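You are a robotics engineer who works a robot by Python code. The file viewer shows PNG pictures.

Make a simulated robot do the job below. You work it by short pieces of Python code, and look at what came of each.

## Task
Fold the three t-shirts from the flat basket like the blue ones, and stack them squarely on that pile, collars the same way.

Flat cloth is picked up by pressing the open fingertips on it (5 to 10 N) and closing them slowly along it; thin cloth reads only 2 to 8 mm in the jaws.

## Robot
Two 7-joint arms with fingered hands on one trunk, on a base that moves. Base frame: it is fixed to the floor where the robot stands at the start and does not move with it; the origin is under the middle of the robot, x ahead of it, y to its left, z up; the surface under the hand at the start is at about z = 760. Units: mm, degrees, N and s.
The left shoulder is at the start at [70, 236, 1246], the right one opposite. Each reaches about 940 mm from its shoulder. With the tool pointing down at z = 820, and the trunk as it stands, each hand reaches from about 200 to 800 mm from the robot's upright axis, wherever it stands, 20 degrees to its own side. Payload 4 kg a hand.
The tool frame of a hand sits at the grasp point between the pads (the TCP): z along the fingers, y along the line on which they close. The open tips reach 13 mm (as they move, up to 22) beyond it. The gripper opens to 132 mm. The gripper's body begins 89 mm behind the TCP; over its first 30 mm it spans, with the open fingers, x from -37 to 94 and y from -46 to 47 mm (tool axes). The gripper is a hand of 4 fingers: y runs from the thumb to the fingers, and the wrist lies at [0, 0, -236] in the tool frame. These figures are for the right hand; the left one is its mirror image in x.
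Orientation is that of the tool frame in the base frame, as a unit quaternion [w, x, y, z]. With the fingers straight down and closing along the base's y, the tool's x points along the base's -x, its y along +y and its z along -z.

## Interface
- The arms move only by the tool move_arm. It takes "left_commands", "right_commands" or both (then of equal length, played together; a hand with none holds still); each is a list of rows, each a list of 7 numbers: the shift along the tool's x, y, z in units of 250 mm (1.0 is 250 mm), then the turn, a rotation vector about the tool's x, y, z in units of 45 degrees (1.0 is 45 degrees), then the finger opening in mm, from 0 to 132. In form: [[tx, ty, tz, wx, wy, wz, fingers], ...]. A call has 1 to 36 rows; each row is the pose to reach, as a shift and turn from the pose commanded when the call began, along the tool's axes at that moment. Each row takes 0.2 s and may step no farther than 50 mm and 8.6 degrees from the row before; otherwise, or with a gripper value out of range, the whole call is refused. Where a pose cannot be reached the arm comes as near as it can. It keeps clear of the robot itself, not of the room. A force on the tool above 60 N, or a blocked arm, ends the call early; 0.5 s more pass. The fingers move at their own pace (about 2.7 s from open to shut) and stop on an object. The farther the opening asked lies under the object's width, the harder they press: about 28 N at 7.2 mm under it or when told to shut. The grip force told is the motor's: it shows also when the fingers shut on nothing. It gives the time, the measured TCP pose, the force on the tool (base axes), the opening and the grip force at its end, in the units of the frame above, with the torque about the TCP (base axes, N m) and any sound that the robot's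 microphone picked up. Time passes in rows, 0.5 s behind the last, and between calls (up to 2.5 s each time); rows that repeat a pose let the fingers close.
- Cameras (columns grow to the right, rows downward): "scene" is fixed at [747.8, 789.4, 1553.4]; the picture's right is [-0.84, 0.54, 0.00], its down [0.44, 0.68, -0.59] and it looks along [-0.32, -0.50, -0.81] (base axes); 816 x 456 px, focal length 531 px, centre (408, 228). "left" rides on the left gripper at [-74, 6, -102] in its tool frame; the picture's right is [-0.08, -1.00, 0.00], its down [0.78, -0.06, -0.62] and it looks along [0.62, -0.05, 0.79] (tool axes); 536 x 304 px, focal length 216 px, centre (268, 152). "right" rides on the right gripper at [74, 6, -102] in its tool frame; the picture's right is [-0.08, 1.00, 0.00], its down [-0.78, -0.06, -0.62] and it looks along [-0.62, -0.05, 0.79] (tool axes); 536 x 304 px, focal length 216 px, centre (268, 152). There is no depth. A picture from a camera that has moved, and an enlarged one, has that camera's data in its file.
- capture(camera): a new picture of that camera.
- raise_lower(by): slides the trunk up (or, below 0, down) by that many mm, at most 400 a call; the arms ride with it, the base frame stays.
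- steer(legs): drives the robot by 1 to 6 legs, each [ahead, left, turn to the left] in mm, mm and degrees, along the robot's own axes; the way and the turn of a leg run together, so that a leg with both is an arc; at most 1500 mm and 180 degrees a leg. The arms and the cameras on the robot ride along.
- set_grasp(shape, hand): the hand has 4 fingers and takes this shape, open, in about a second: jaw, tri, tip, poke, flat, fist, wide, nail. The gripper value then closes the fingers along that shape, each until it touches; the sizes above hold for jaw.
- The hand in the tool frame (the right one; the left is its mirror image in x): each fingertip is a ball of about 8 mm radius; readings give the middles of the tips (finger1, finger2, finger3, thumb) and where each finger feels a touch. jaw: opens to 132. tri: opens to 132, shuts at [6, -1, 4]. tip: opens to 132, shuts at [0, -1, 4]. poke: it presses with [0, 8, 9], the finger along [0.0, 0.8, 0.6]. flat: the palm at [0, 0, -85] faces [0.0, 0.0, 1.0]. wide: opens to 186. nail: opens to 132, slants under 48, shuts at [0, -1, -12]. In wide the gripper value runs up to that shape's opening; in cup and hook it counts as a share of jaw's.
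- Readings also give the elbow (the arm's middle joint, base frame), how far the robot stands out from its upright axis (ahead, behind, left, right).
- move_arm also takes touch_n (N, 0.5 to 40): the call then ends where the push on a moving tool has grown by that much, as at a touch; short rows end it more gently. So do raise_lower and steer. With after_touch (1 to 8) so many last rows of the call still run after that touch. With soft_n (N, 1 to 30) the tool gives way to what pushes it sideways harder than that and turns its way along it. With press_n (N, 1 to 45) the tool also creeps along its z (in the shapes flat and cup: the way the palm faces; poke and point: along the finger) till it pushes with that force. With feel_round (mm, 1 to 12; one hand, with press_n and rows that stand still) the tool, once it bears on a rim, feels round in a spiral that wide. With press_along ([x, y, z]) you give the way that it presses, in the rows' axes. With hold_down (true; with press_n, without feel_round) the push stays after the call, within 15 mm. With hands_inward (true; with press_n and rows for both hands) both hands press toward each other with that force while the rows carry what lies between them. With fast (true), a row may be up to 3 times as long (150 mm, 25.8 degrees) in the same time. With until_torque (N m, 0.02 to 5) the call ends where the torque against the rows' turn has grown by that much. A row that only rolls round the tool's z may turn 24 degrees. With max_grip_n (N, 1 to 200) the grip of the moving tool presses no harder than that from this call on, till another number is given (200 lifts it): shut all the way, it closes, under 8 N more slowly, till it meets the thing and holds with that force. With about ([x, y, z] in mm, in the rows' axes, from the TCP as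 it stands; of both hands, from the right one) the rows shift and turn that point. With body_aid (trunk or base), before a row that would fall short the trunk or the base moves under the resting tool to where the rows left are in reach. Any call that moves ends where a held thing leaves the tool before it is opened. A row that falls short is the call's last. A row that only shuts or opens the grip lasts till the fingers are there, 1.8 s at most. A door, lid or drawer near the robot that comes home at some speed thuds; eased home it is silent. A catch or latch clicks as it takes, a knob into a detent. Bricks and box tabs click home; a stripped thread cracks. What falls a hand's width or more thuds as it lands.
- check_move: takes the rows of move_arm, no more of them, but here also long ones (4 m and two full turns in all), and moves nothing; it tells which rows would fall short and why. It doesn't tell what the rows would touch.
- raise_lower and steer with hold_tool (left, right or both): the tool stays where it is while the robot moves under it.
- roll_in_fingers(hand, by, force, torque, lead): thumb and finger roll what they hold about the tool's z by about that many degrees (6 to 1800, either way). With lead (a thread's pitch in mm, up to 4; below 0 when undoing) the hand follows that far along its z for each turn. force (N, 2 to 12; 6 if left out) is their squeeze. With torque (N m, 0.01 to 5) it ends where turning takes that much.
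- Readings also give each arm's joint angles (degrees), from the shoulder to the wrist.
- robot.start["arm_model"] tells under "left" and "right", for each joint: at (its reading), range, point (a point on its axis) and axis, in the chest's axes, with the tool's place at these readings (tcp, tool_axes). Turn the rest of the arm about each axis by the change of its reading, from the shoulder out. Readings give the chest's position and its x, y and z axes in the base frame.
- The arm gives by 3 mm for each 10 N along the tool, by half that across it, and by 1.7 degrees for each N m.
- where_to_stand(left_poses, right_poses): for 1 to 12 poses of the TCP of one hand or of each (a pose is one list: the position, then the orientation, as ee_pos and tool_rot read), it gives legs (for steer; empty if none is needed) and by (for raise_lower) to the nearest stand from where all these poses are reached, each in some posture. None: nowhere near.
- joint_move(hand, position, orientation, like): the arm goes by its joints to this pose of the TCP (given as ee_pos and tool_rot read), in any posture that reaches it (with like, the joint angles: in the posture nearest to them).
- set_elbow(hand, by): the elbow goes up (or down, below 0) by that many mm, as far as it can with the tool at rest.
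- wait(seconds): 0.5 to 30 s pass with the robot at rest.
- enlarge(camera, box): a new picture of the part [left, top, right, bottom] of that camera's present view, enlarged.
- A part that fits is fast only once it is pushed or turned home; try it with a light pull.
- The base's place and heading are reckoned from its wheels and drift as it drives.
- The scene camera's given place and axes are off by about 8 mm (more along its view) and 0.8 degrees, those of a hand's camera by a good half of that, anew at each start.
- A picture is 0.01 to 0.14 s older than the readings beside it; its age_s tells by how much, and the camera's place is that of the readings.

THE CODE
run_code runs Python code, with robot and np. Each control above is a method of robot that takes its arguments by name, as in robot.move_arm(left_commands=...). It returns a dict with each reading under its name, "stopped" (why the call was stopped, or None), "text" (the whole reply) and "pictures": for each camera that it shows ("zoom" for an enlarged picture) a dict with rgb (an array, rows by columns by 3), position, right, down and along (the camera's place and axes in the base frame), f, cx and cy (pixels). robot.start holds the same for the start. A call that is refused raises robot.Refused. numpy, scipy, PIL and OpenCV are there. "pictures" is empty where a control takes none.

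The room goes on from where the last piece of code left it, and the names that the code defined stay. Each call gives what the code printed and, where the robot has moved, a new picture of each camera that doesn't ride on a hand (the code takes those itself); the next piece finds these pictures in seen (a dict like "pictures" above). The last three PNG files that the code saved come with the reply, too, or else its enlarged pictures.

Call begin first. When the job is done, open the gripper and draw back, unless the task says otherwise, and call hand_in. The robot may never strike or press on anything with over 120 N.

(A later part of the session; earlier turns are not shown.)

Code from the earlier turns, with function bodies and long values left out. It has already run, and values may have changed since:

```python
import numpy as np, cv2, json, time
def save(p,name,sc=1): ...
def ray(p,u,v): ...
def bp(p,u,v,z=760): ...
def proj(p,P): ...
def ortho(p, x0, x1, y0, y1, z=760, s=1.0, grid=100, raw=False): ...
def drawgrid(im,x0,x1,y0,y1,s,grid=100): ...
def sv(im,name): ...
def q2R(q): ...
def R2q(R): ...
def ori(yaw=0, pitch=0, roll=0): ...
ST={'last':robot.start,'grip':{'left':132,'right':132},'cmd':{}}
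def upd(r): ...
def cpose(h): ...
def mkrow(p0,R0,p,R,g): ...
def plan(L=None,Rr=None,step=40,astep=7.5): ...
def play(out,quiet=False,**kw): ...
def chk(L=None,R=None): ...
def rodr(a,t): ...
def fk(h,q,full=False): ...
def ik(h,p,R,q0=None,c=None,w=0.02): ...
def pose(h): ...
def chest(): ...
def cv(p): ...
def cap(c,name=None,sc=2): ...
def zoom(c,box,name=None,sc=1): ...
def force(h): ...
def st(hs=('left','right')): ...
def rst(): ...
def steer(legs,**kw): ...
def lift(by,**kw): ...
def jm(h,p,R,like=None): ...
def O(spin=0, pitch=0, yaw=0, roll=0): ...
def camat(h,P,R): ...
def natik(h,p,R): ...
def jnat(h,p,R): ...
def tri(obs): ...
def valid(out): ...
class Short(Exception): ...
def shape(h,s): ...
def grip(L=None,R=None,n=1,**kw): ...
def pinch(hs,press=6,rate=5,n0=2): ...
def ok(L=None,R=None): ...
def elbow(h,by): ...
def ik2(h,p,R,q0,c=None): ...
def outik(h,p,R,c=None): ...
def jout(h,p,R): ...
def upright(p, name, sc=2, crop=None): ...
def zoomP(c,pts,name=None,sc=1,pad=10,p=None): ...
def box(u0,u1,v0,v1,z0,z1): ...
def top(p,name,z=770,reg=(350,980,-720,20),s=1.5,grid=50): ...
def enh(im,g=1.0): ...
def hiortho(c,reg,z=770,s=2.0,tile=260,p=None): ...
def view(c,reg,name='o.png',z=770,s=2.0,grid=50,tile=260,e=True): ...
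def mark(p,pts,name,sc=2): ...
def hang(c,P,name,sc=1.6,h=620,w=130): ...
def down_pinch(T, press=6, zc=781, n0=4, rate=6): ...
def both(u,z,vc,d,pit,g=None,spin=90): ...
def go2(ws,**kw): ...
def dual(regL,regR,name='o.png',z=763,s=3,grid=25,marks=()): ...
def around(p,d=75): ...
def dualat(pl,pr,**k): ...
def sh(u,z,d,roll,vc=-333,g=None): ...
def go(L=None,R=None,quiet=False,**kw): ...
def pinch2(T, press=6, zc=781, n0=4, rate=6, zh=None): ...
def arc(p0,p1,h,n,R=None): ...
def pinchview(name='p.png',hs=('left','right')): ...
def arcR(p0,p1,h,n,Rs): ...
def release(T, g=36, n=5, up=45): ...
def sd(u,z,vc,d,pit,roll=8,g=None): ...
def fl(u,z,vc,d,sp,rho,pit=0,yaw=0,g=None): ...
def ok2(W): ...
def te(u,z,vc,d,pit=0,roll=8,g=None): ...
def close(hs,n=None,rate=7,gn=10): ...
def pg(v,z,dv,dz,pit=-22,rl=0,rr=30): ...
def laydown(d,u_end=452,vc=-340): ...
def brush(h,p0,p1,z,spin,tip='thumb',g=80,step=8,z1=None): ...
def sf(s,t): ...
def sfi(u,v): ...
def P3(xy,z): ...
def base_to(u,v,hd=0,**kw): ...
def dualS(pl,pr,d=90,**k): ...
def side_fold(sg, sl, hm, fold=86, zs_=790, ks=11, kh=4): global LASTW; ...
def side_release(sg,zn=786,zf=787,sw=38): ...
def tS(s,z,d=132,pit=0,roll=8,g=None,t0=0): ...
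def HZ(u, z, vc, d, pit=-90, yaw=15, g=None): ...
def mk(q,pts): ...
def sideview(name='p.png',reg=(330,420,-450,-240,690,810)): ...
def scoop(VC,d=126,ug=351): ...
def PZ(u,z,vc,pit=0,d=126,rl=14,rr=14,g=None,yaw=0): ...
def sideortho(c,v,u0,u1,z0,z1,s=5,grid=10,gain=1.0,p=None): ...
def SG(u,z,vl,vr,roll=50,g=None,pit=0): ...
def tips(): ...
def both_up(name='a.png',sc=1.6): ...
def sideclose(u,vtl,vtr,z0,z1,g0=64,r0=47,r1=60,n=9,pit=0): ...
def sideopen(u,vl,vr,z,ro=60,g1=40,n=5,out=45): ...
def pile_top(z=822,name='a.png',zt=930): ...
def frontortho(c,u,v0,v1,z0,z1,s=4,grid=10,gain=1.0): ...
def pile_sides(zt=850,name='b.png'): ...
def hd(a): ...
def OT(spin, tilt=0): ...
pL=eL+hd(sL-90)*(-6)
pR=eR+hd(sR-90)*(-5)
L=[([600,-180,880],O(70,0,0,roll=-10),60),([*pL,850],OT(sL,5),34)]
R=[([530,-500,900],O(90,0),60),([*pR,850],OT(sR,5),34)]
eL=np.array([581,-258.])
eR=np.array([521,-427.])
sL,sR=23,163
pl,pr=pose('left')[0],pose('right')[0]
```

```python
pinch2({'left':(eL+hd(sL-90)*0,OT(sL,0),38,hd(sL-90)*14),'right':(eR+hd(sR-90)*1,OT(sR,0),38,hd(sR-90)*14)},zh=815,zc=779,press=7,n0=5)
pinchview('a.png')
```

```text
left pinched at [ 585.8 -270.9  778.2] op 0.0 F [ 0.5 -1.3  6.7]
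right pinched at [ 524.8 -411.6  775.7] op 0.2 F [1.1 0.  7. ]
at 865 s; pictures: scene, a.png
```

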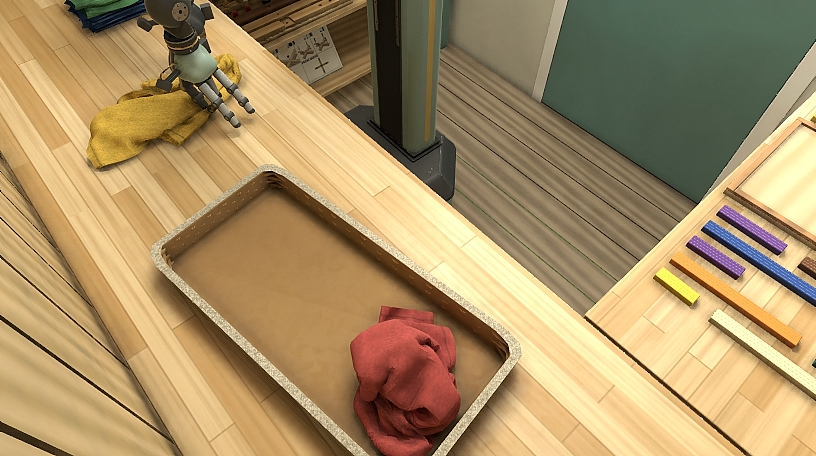

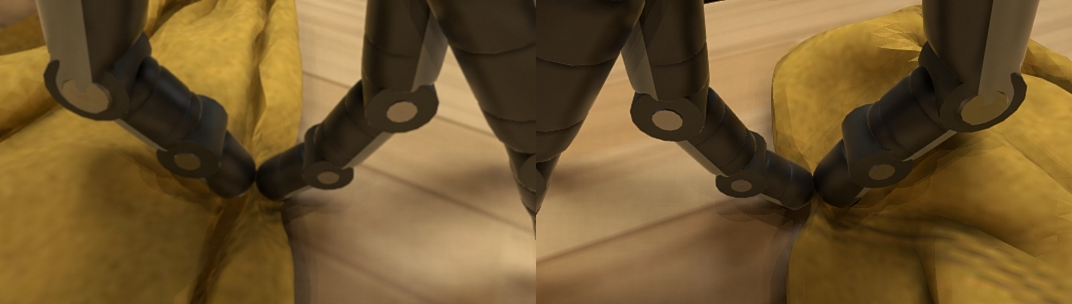

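```python
print(ST['last']['text'][:2500])
pl,pr=pose('left')[0],pose('right')[0]
go(L=[(pl+[0,0,25],None)],R=[(pr+[0,0,25],None)],step=10); st()
pinchview('a.png')
```

```text
clock: 865.2
left_ee_pos: [620.0, -179.2, 778.2]
left_tool_rot: [-0.001, -0.275, 0.961, -0.002]
left_force: [0.7, -1.2, 6.7]
left_mean force: [0.69, -1.23, 7.5]
left_ft_torque: [-0.07, -0.05, 0.01]
left_opening: 0.0
left_gripper_force: 11.7
left_shape: tip
left_fingertips: [[-22.7, 94.2, -5.3], [1.1, 5.2, 6.2], [22.8, 96.6, -8.2], [-0.8, -11.3, 2.8]]
left_joint angles: [95.4, 14.3, -126.3, 94.9, -54.5, 2.3, -76.2]
left_elbow: [506.2, 25.4, 1255.8]
right_ee_pos: [581.0, -327.5, 775.7]
right_tool_rot: [-0.001, 0.997, -0.072, 0.002]
right_force: [1.1, 0.2, 7.0]
right_mean force: [0.23, 1.38, 7.71]
right_ft_torque: [0.08, -0.02, -0.02]
right_opening: 0.2
right_gripper_force: 12.0
right_shape: tip
right_fingertips: [[22.3, 96.3, -7.2], [0.5, 5.7, 6.5], [-23.1, 95.6, -6.9], [0.1, -11.5, 4.4]]
right_joint angles: [93.8, 15.1, -124.0, 105.4, -57.0, -5.1, -76.2]
right_elbow: [588.6, -567.3, 1247.6]
left joints allow a turn about the tool's z of: [100.0, -260.0]
right joints allow a turn about the tool's z of: [260.0, -100.0]
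trunk travel left (down, up): [-720.0, 220.0]
robot x, y, heading: [134.4, -321.9, 7.8]
stands out: [591.0, 288.0, 373.0, 372.0]
chest position: [142.3, -321.9, 1241.3]
chest axes: [[0.9909, 0.1342, -0.0031], [-0.1342, 0.991, 0.0001], [0.0031, 0.0004, 1.0]]
stops so far: 2, the hardest at 85 N
t=866.4 stopped=None base=[84,-339,-0.9] chestz=1240
 l p=[585.9, -266.7, 801.5] z=[-0.0, 0.0, -1.0] y=[-0.39, 0.92, 0.0] F=[-0.6, -0.3, 0.1] op=0.0 gf=12.4 j=[98, 15, -125, 97, -57, 4, -75] el=[505, -43, 1271]
 r p=[524.8, -412.7, 798.4] z=[0.0, -0.0, -1.0] y=[-0.29, -0.96, 0.0] F=[-0.2, 0.3, -0.6] op=0.2 gf=12.0 j=[96, 16, -122, 108, -59, -3, -75] el=[496, -653, 1260]
at 867 s; pictures: scene, a.png
```

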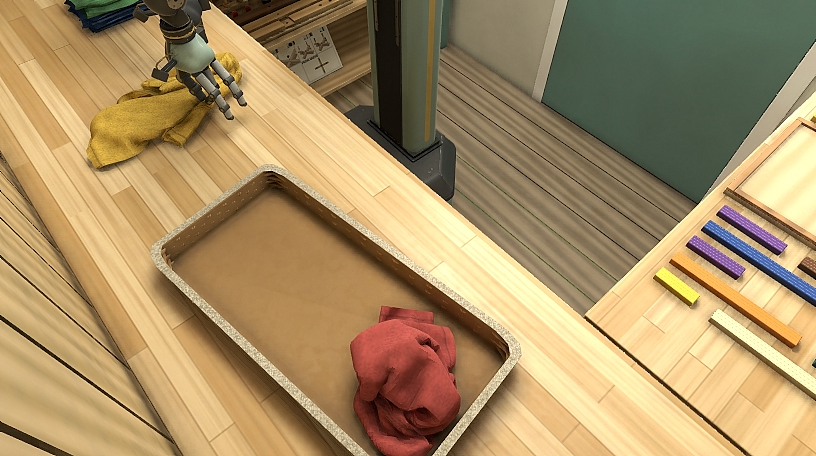

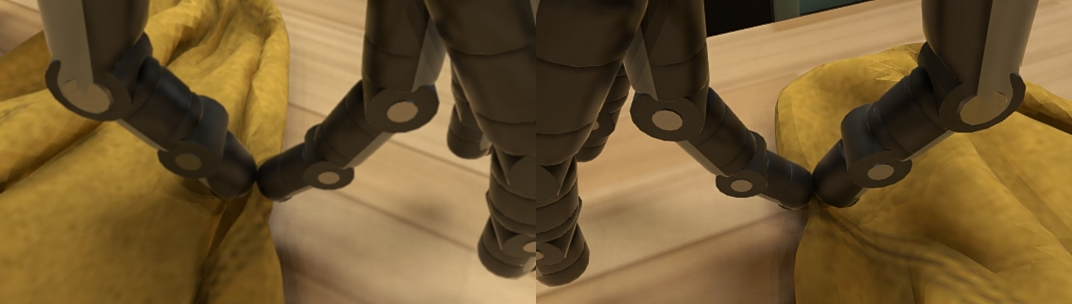

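```python
go(L=[([578,-255,850],OT(45))],R=[([530,-425,850],OT(140))],step=18); st()
pinchview('a.png'); zoom('scene',[60,0,300,180],'b.png',1.4)
```

```text
t=870.9 stopped=None base=[84,-339,-0.9] chestz=1240
 l p=[579.8, -253.9, 847.2] z=[-0.0, 0.0, -1.0] y=[-0.7, 0.71, 0.0] F=[0.0, 0.8, 0.2] op=0.0 gf=11.3 j=[101, 21, -120, 104, -63, 4, -53] el=[495, -16, 1291]
 r p=[530.2, -425.0, 847.2] z=[-0.01, -0.01, -1.0] y=[-0.64, -0.76, 0.01] F=[-0.5, -0.3, -0.4] op=0.2 gf=11.8 j=[100, 20, -117, 111, -65, 0, -52] el=[485, -677, 1283]
at 871 s; pictures: scene, a.png, b.png
```

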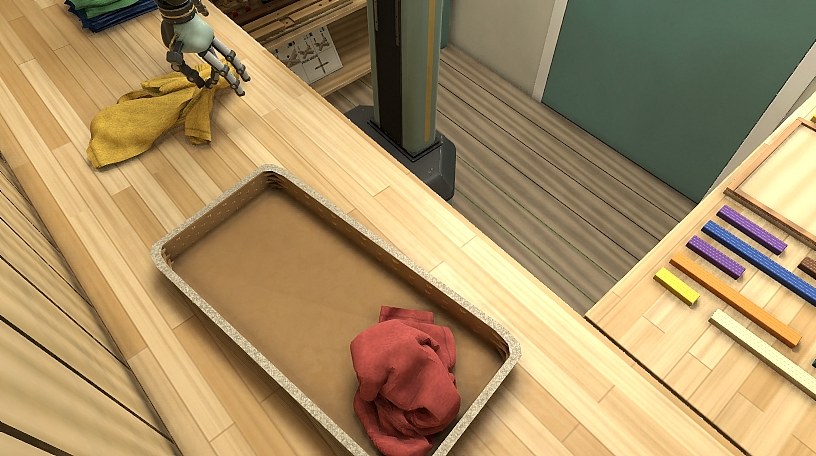

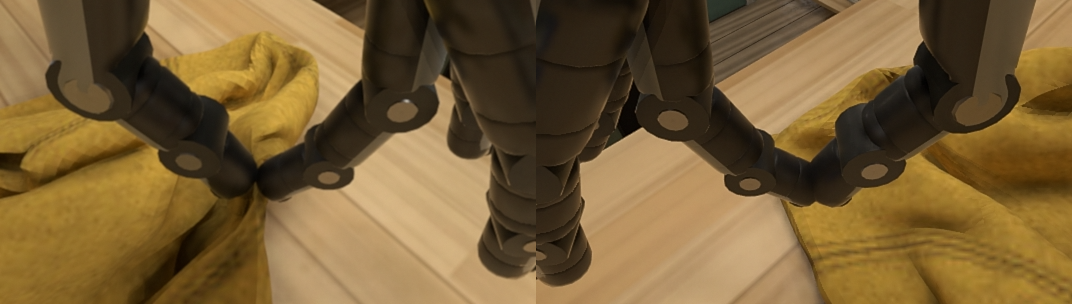

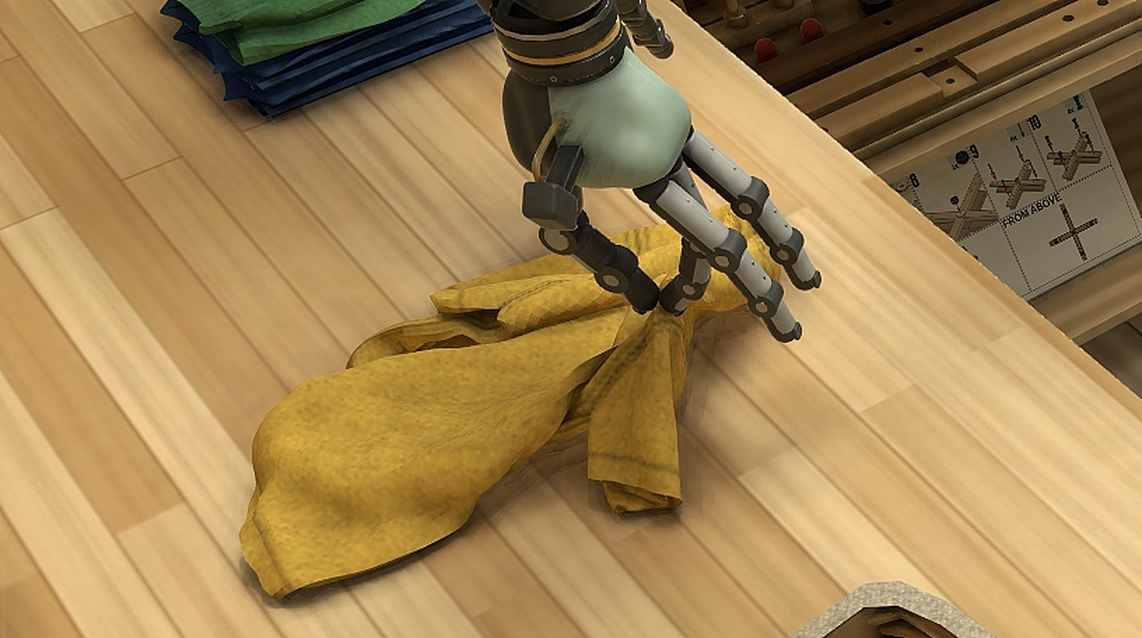

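```python
VC=-340
go2([both(600,950,VC,190,-5),both(700,1080,VC,200,-25),both(760,1150,VC,200,-35)],step=30)
lift(110); st()
r=go2([both(760,1260,VC,290,-35)],step=10,touch_n=2.0); print(r['stopped']); st()
zoom('scene',[0,0,260,150],'b.png',1.3)
ims=[cap(c)['rgb'] for c in('left','right')]
sv(cv2.resize(np.vstack(ims),None,fx=1.6,fy=1.6,interpolation=cv2.INTER_CUBIC),'a.png')
```

```text
t=877.3 stopped=None base=[84,-339,-0.9] chestz=1350
 l p=[760.9, -239.8, 1257.6] z=[0.57, 0.01, -0.82] y=[-0.82, 0.01, -0.57] F=[-0.5, 0.4, -2.1] op=0.0 gf=11.7 j=[127, 24, -111, 97, -70, -1, -17] el=[438, 3, 1539]
 r p=[761.8, -440.0, 1256.2] z=[0.57, -0.0, -0.82] y=[-0.82, -0.0, -0.57] F=[-0.2, 0.7, 0.6] op=0.2 gf=12.1 j=[127, 21, -113, 95, -67, 1, -17] el=[425, -678, 1541]
None
t=879.8 stopped=None base=[84,-339,-0.9] chestz=1350
 l p=[758.5, -194.5, 1261.2] z=[0.57, -0.0, -0.82] y=[-0.82, -0.0, -0.57] F=[-0.0, -0.3, -0.3] op=0.0 gf=11.8 j=[127, 31, -112, 100, -70, -2, -21] el=[421, 41, 1532]
 r p=[758.6, -485.4, 1259.4] z=[0.58, -0.0, -0.82] y=[-0.82, -0.0, -0.58] F=[0.3, 0.4, 0.0] op=0.2 gf=12.3 j=[128, 28, -114, 98, -67, -1, -21] el=[412, -716, 1540]
at 881 s; pictures: scene, b.png, a.png
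```

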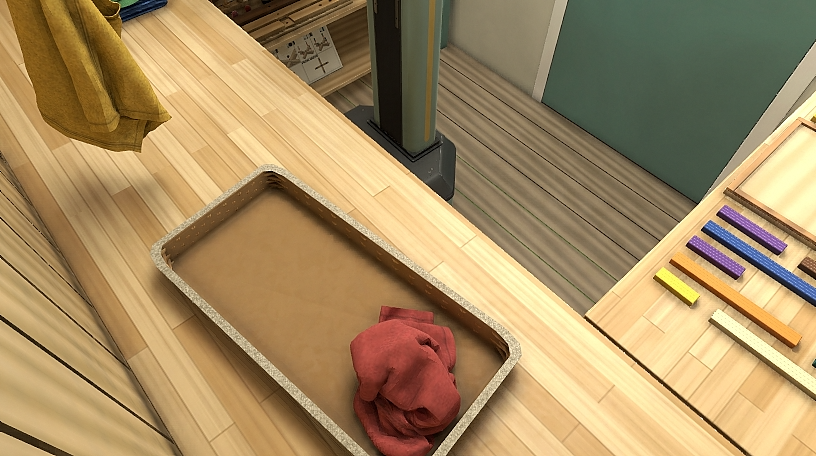

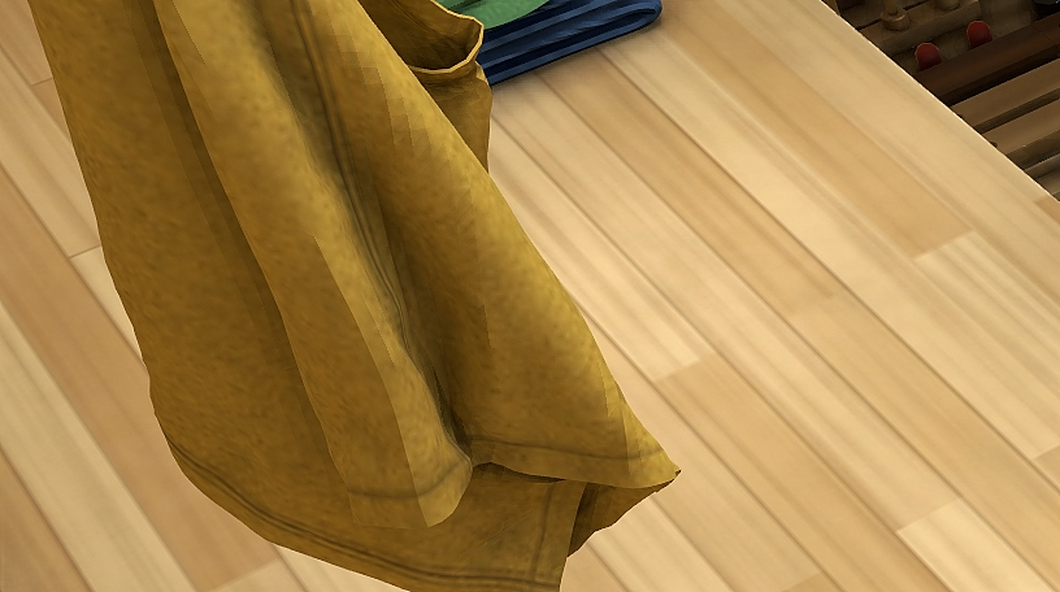

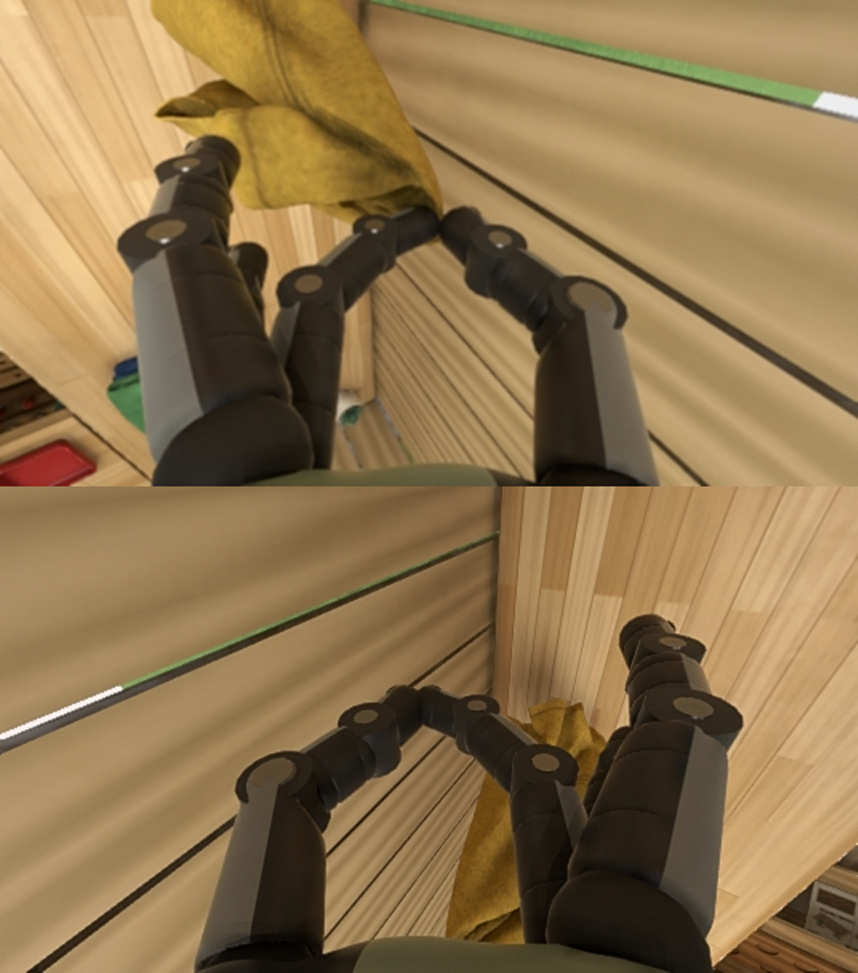

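```python
go(R=[([640,-560,1200],O(90,-50,20),132),([560,-560,1120],O(90,-65,40),132)],L=[([760,-200,1260],O(90,-30)),([740,-220,1260],O(90,-20))],step=35); st()
hang('right',[740,-220,1260],'a.png',w=190,sc=2)
```

```text
t=886.3 stopped=None base=[84,-339,-0.9] chestz=1350
 l p=[739.4, -221.3, 1261.2] z=[0.34, -0.01, -0.94] y=[-0.94, -0.0, -0.34] F=[0.1, -0.7, -0.7] op=0.0 gf=12.0 j=[130, 21, -116, 87, -72, 20, -25] el=[426, -12, 1555]
 r p=[557.0, -561.3, 1119.9] z=[0.7, 0.58, -0.43] y=[-0.32, -0.27, -0.91] F=[0.6, -0.3, 0.3] op=132.1 gf=0.0 j=[101, 97, -126, 141, -8, -9, -108] el=[136, -922, 1327]
at 887 s; pictures: scene, a.png
```

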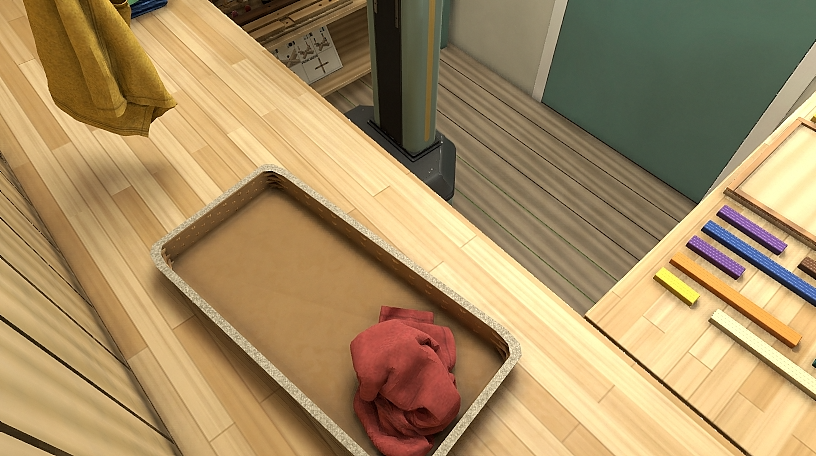

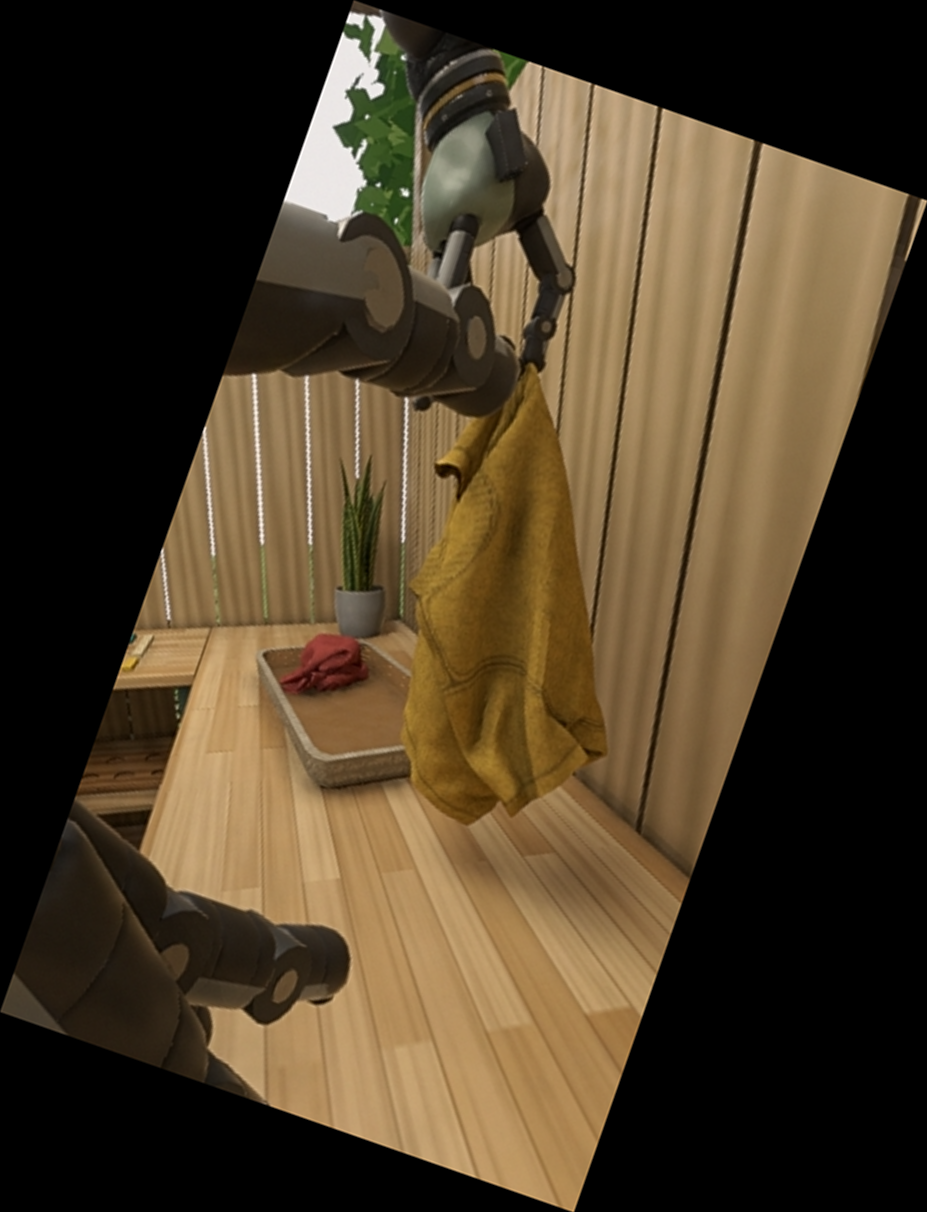

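```python
go(R=[([500,-740,1200],O(90,-20,0),132)],step=45)
L=[([660,-500,1250],O(90,-12,0,roll=-10))]
print(ok(L=L)); go(L=L,step=30); lift(-105)
L=[([655,-490,1100],O(90,-10,0,roll=-10)),([630,-420,990],O(90,-5,0,roll=-8)),([590,-320,890],O(90,0,0,roll=-4)),([555,-235,835],O(90,0)),([540,-190,805],O(90,0))]
print(ok(L=L)); go(L=L,step=24); st()
go(R=[([470,-480,900],O(0,0),132)],step=45)
view('scene',(400,980,-650,-80),'a.png',z=772,s=1.7,grid=50,e=True,tile=300)
view('right',(420,750,-630,-330),'b.png',z=768,s=3,grid=25,e=True)
```

```text
Traceback (most recent call last):
  File "code159", line 1, in <module>
    go(R=[([500,-740,1200],O(90,-20,0),132)],step=45)
    ~~^^^^^^^^^^^^^^^^^^^^^^^^^^^^^^^^^^^^^^^^^^^^^^^
  File "code47", line 4, in go
    r=_go(L=L,R=R,quiet=quiet,**kw)
  File "code10", line 8, in go
    raise Short(r['text'].split('\n')[0][:400]+' || '+' '.join(l[:400] for l in r['text'].split('\n')[1:] if 'fall short' in l))
Short: right hand would fall short: row 2, 3, 4, 5, 6, 7, 8 (row 2: joint 4 at its end (1 is at the shoulder); short by 20.0 mm and 6.0 degrees; another posture of the arm reaches the last pose; with body_aid the robot looks for a place from which the rows are in reach) ||
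at 888 s; pictures: scene
```

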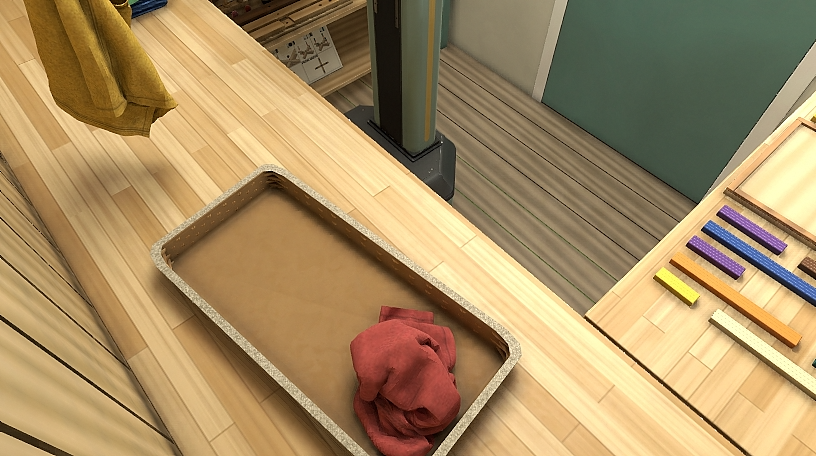

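```python
go(R=[([580,-700,1130],O(90,-50,30),132),([570,-800,1130],O(90,-20,10),132)],step=45)
L=[([660,-500,1250],O(90,-12,0,roll=-10))]
print(ok(L=L)); go(L=L,step=30); lift(-105)
L=[([655,-490,1100],O(90,-10,0,roll=-10)),([630,-420,990],O(90,-5,0,roll=-8)),([590,-320,890],O(90,0,0,roll=-4)),([555,-235,835],O(90,0)),([540,-190,805],O(90,0))]
print(ok(L=L)); go(L=L,step=24); st()
go(R=[([520,-600,1000],O(30,0),132),([470,-480,900],O(0,0),132)],step=45)
view('scene',(400,980,-650,-80),'a.png',z=772,s=1.7,grid=50,e=True,tile=300)
view('right',(420,750,-630,-330),'b.png',z=768,s=3,grid=25,e=True)
```

```text
ok
ok
t=900.8 stopped=None base=[84,-339,-0.9] chestz=1249
 l p=[542.1, -190.4, 803.8] z=[0.0, -0.0, -1.0] y=[-1.0, 0.0, -0.0] F=[-1.0, -0.1, 0.6] op=0.0 gf=11.9 j=[96, 31, -124, 111, -58, -6, -12] el=[477, 42, 1264]
 r p=[568.7, -802.3, 1025.6] z=[0.34, 0.06, -0.94] y=[-0.93, -0.16, -0.34] F=[0.5, -0.3, -0.1] op=132.1 gf=0.0 j=[106, 86, -93, 115, -82, 0, -72] el=[200, -920, 1264]
at 906 s; pictures: scene, a.png, b.png
```

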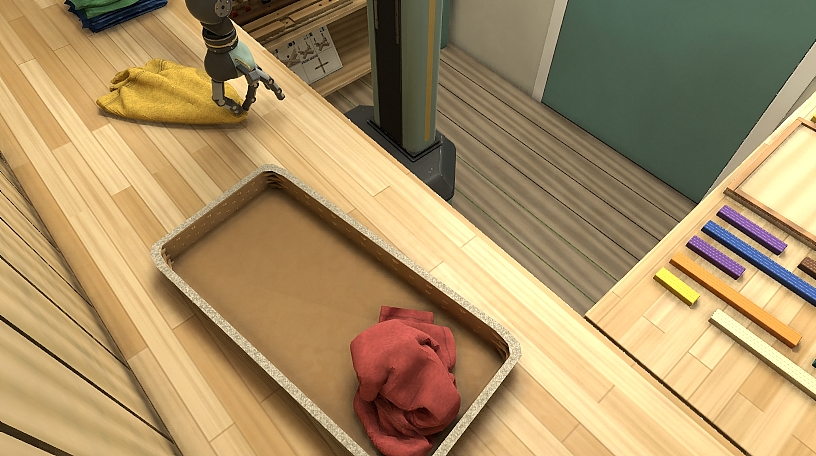

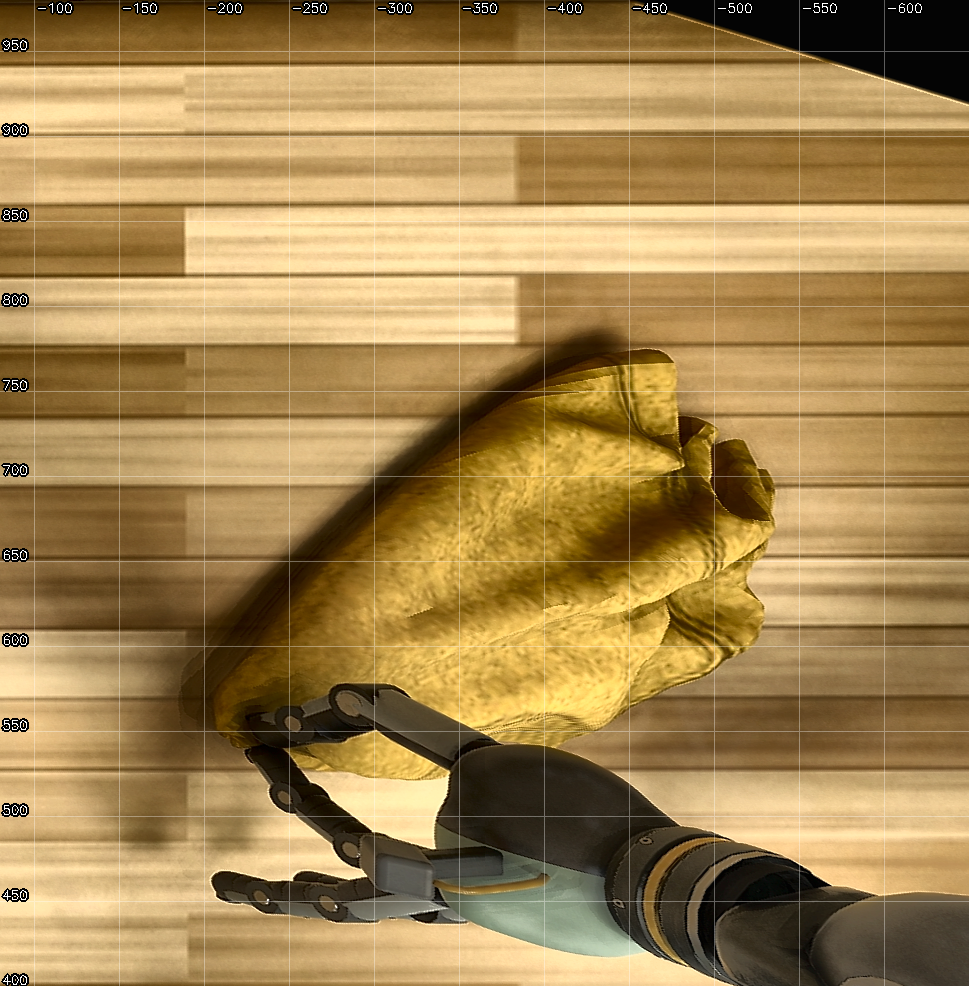

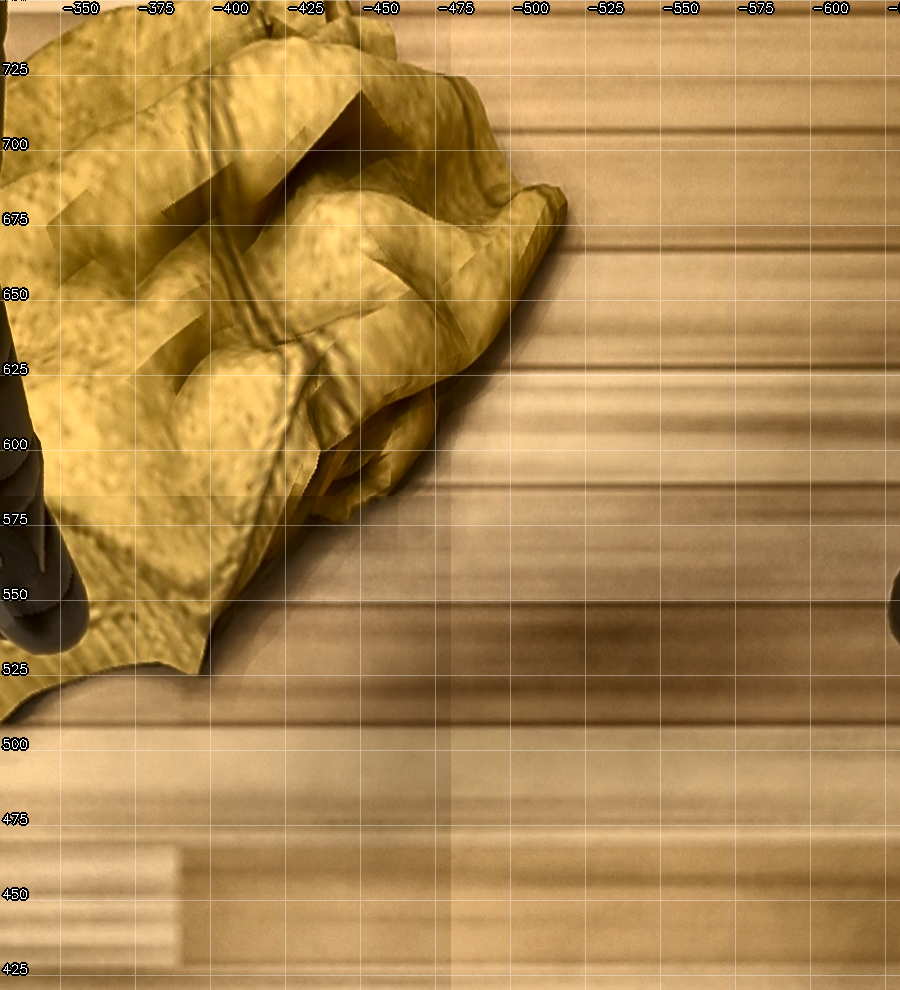

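```python
z1=zoomP('right',box(520,720,-500,-370,770,820),'a.png',1.6)
go(R=[([540,-540,900],O(50,0,0,roll=10),132),([585,-520,845],O(90,0,-20,roll=25),132)],step=45); st()
z2=upright(zoomP('right',box(520,720,-500,-370,760,830)),'b.png',1.8)
```

```text
t=908.7 stopped=None base=[84,-339,-0.9] chestz=1252
 l p=[542.4, -190.9, 803.8] z=[0.0, -0.0, -1.0] y=[-1.0, 0.0, -0.0] F=[0.8, 1.1, 0.5] op=0.0 gf=11.5 j=[96, 30, -124, 110, -59, -6, -12] el=[477, 46, 1268]
 r p=[584.9, -520.2, 843.1] z=[0.15, 0.39, -0.91] y=[-0.94, 0.35, -0.0] F=[0.4, 0.2, -0.3] op=132.1 gf=0.2 j=[97, 53, -124, 113, -38, 0, -15] el=[385, -840, 1264]
at 909 s; pictures: scene, a.png, b.png
```

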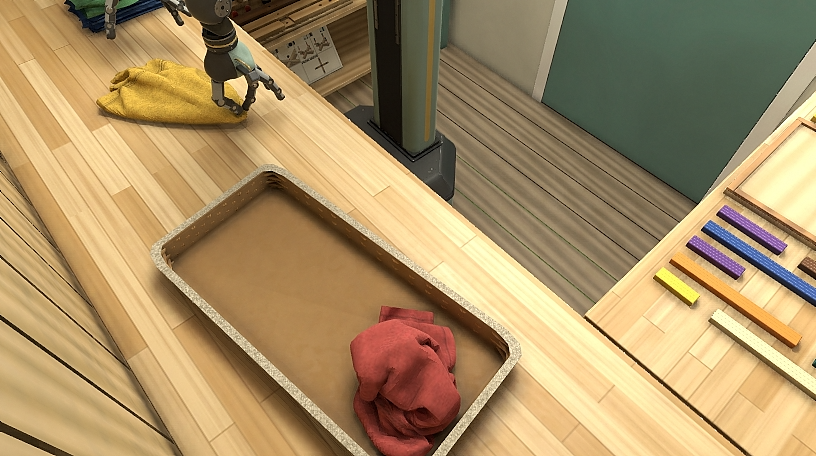

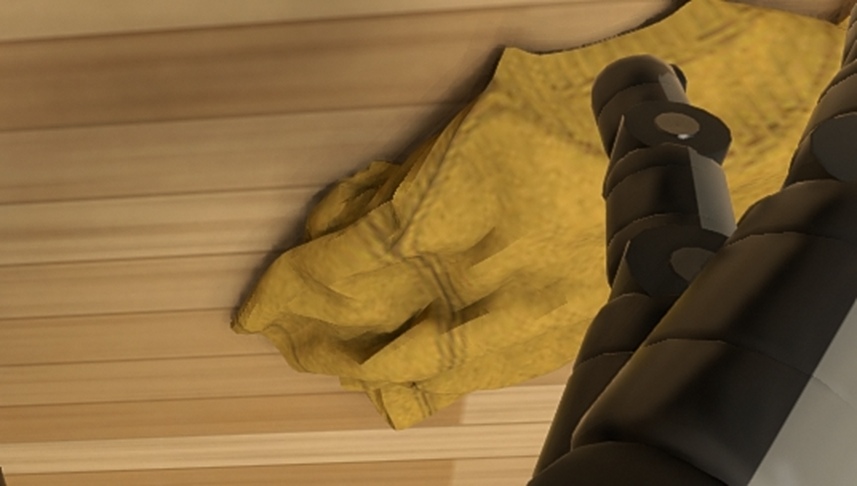

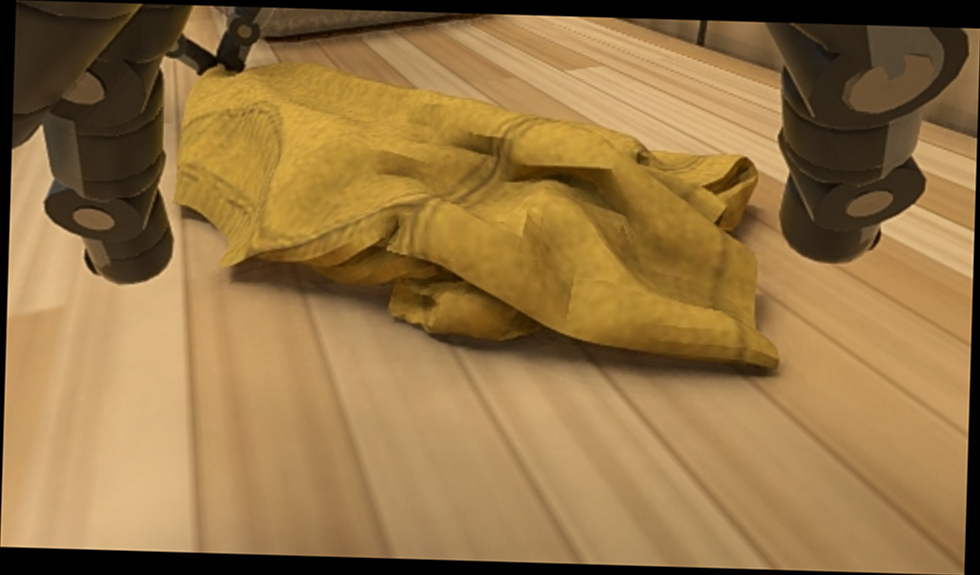

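```python
J,e=tri([(z1,397/1.6,250/1.6),(z2,420,201)]); print(J,e)
C,e=tri([(z1,505/1.6,48/1.6),(z2,220,266)]); print(C,e)
print(tri([(z1,231/1.6,327/1.6),(z2,779,365)]))
print(tri([(z1,380/1.6,162/1.6),(z2,392,310)]))
```

```text
[ 598.60907098 -438.84633901  802.26441   ] [[0.8, 3.2], [-3.5, 5.2]]
[ 529.81101249 -393.93075646  765.4876002 ] [[2.1, 4.6], [-5.6, 6.6]]
(array([ 688.49679544, -519.75126274,  764.56442708]), [[0.3, 2.1], [-3.2, 4.9]])
(array([ 585.21022964, -440.68845114,  760.84731778]), [[1.3, 3.4], [-4.3, 6.2]])
at 909 s; pictures: none, as the robot has not moved
```

```python
Pp=np.array([591,-434.]); Rp=OT(147,-4)
go(R=[([585,-480,860],OT(120),60),([*Pp,840],Rp,32)],step=35)
go(R=[([*Pp,795],Rp,32)],step=12); st()
upright(cap('right'),'a.png',1.8)
```

```text
t=913.5 stopped=None base=[84,-339,-0.9] chestz=1253
 l p=[542.5, -190.2, 803.6] z=[0.0, -0.0, -1.0] y=[-1.0, 0.0, -0.0] F=[-0.6, 0.1, -0.7] op=0.0 gf=12.0 j=[96, 30, -124, 110, -58, -6, -12] el=[477, 46, 1268]
 r p=[591.7, -434.2, 793.3] z=[0.04, 0.05, -1.0] y=[-0.54, -0.84, -0.06] F=[-0.5, -0.1, 0.1] op=31.2 gf=0.1 j=[98, 17, -129, 98, -49, 0, -68] el=[492, -664, 1276]
at 914 s; pictures: scene, a.png
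```

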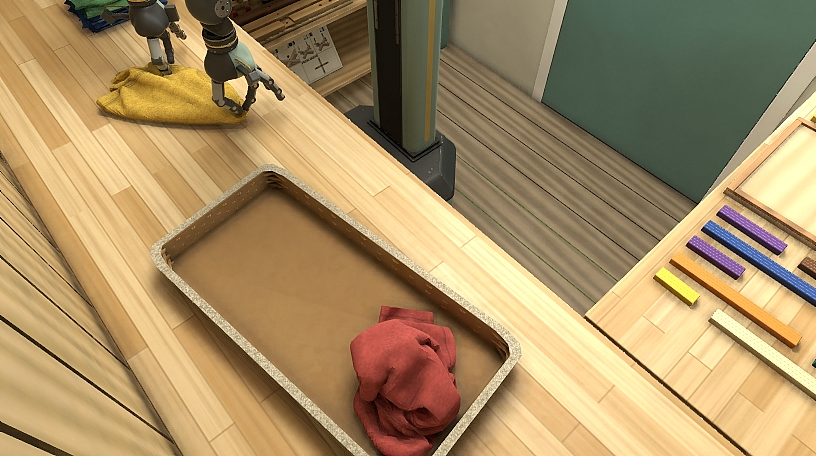

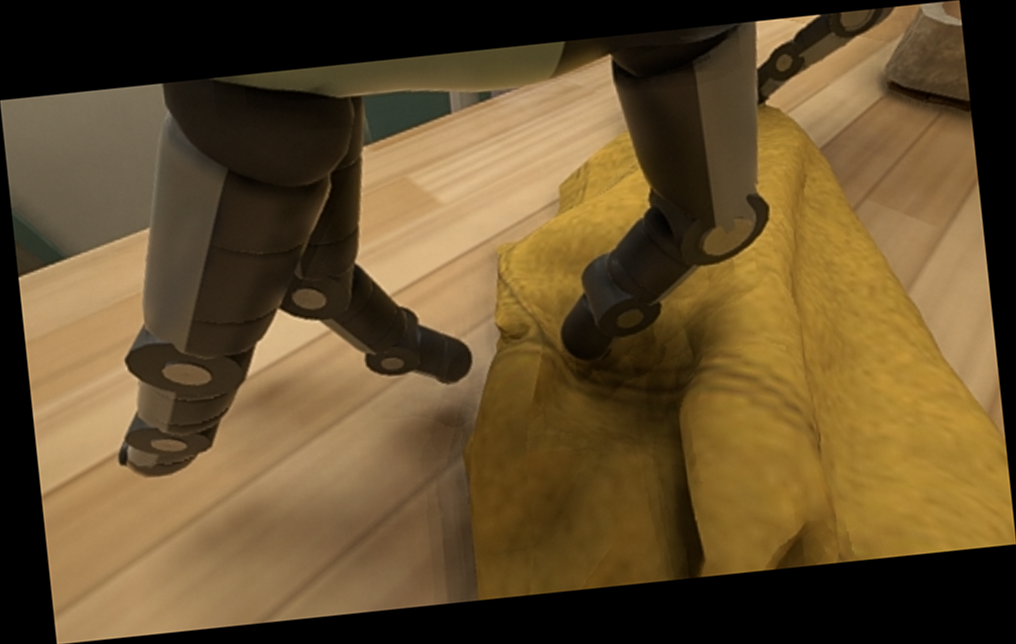

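```python
def airclose(h,shift=8,dz=0,n=6,gn=12):
    p,R=cpose(h); y=R.as_matrix()[:,1].copy(); y[2]=0; g0=ST['grip'][h]
    rows=[(p+[0,0,dz*min(1,2*(i+1)/n)]-y*shift*(i+1)/n,R,g0*(1-(i+1)/n)) for i in range(n)]
    r=play({h:rows+[rows[-1]]*3},max_grip_n=gn); print(h,np.round(pose(h)[0],1),r[h+'_opening'],np.round(force(h),1))
airclose('right',8,-2)
a=upright(cap('right'),None,1.3)['rgb']
go(R=[(cpose('right')[0]+[-10,-10,50],OT(135))],step=14); st()
b=upright(cap('right'),None,1.3)['rgb']
sv(a,'a.png'); sv(b,'b.png')
```

```text
right [ 595.5 -428.5  791.5] 0.0 [-0.2  0.3  0.4]
t=917.3 stopped=None base=[84,-339,-0.9] chestz=1253
 l p=[542.3, -190.2, 803.7] z=[0.0, -0.0, -1.0] y=[-1.0, 0.0, -0.0] F=[0.1, 0.3, -0.5] op=0.0 gf=11.9 j=[96, 30, -124, 110, -58, -6, -12] el=[477, 46, 1268]
 r p=[584.5, -437.7, 841.1] z=[-0.0, -0.0, -1.0] y=[-0.71, -0.71, 0.0] F=[-0.9, 0.5, -0.5] op=0.0 gf=11.6 j=[102, 17, -124, 101, -58, 5, -54] el=[488, -659, 1304]
at 918 s; pictures: scene, a.png, b.png
```

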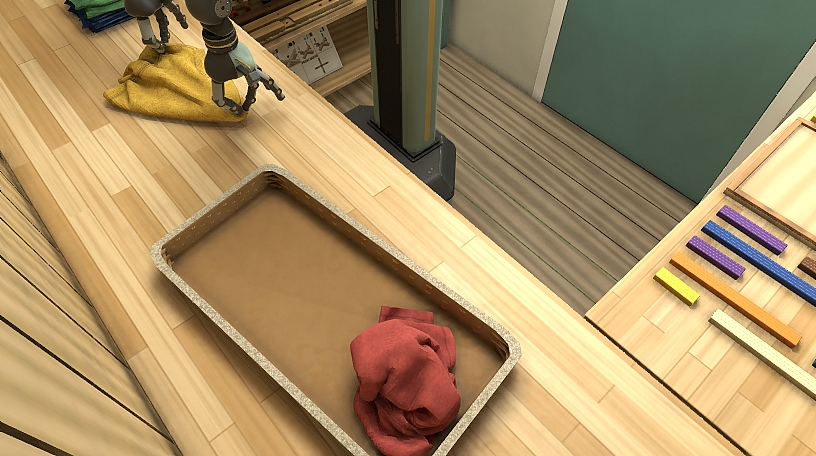

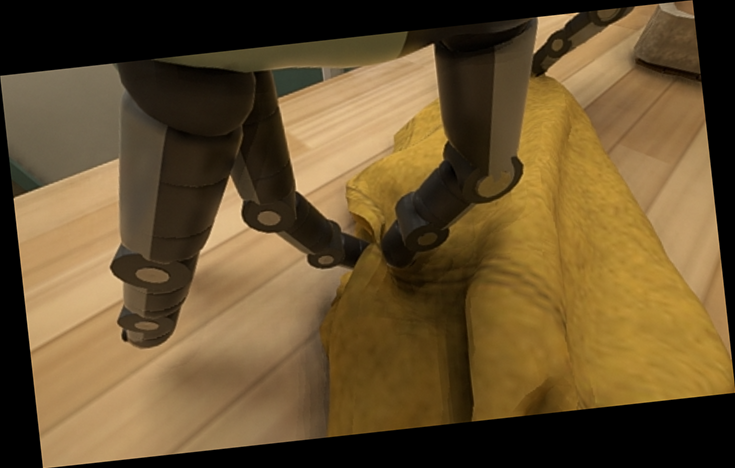

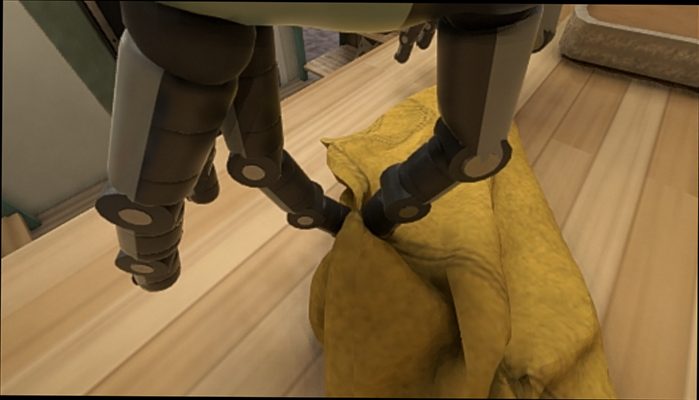

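```python
go2([(([560,-205,870],O(90,0)),([580,-440,880],OT(115))),both(620,980,VC,230,-8),both(700,1080,VC,230,-25),both(760,1150,VC,230,-35)],step=28)
lift(110); st()
zoom('scene',[0,0,260,150],'b.png',1.3)
ims=[cap(c)['rgb'] for c in('left','right')]
sv(cv2.resize(np.vstack(ims),None,fx=1.6,fy=1.6,interpolation=cv2.INTER_CUBIC),'a.png')
```

```text
t=924.3 stopped=None base=[84,-339,-0.9] chestz=1360
 l p=[761.7, -225.4, 1258.2] z=[0.57, -0.0, -0.82] y=[-0.82, 0.0, -0.57] F=[0.4, -0.2, 0.4] op=0.0 gf=12.3 j=[126, 26, -112, 99, -69, -2, -17] el=[432, 18, 1542]
 r p=[761.4, -454.6, 1255.5] z=[0.57, -0.01, -0.82] y=[-0.82, -0.0, -0.57] F=[-0.2, -0.3, 0.1] op=0.0 gf=12.0 j=[126, 23, -112, 96, -68, -2, -18] el=[428, -691, 1544]
at 925 s; pictures: scene, b.png, a.png
```

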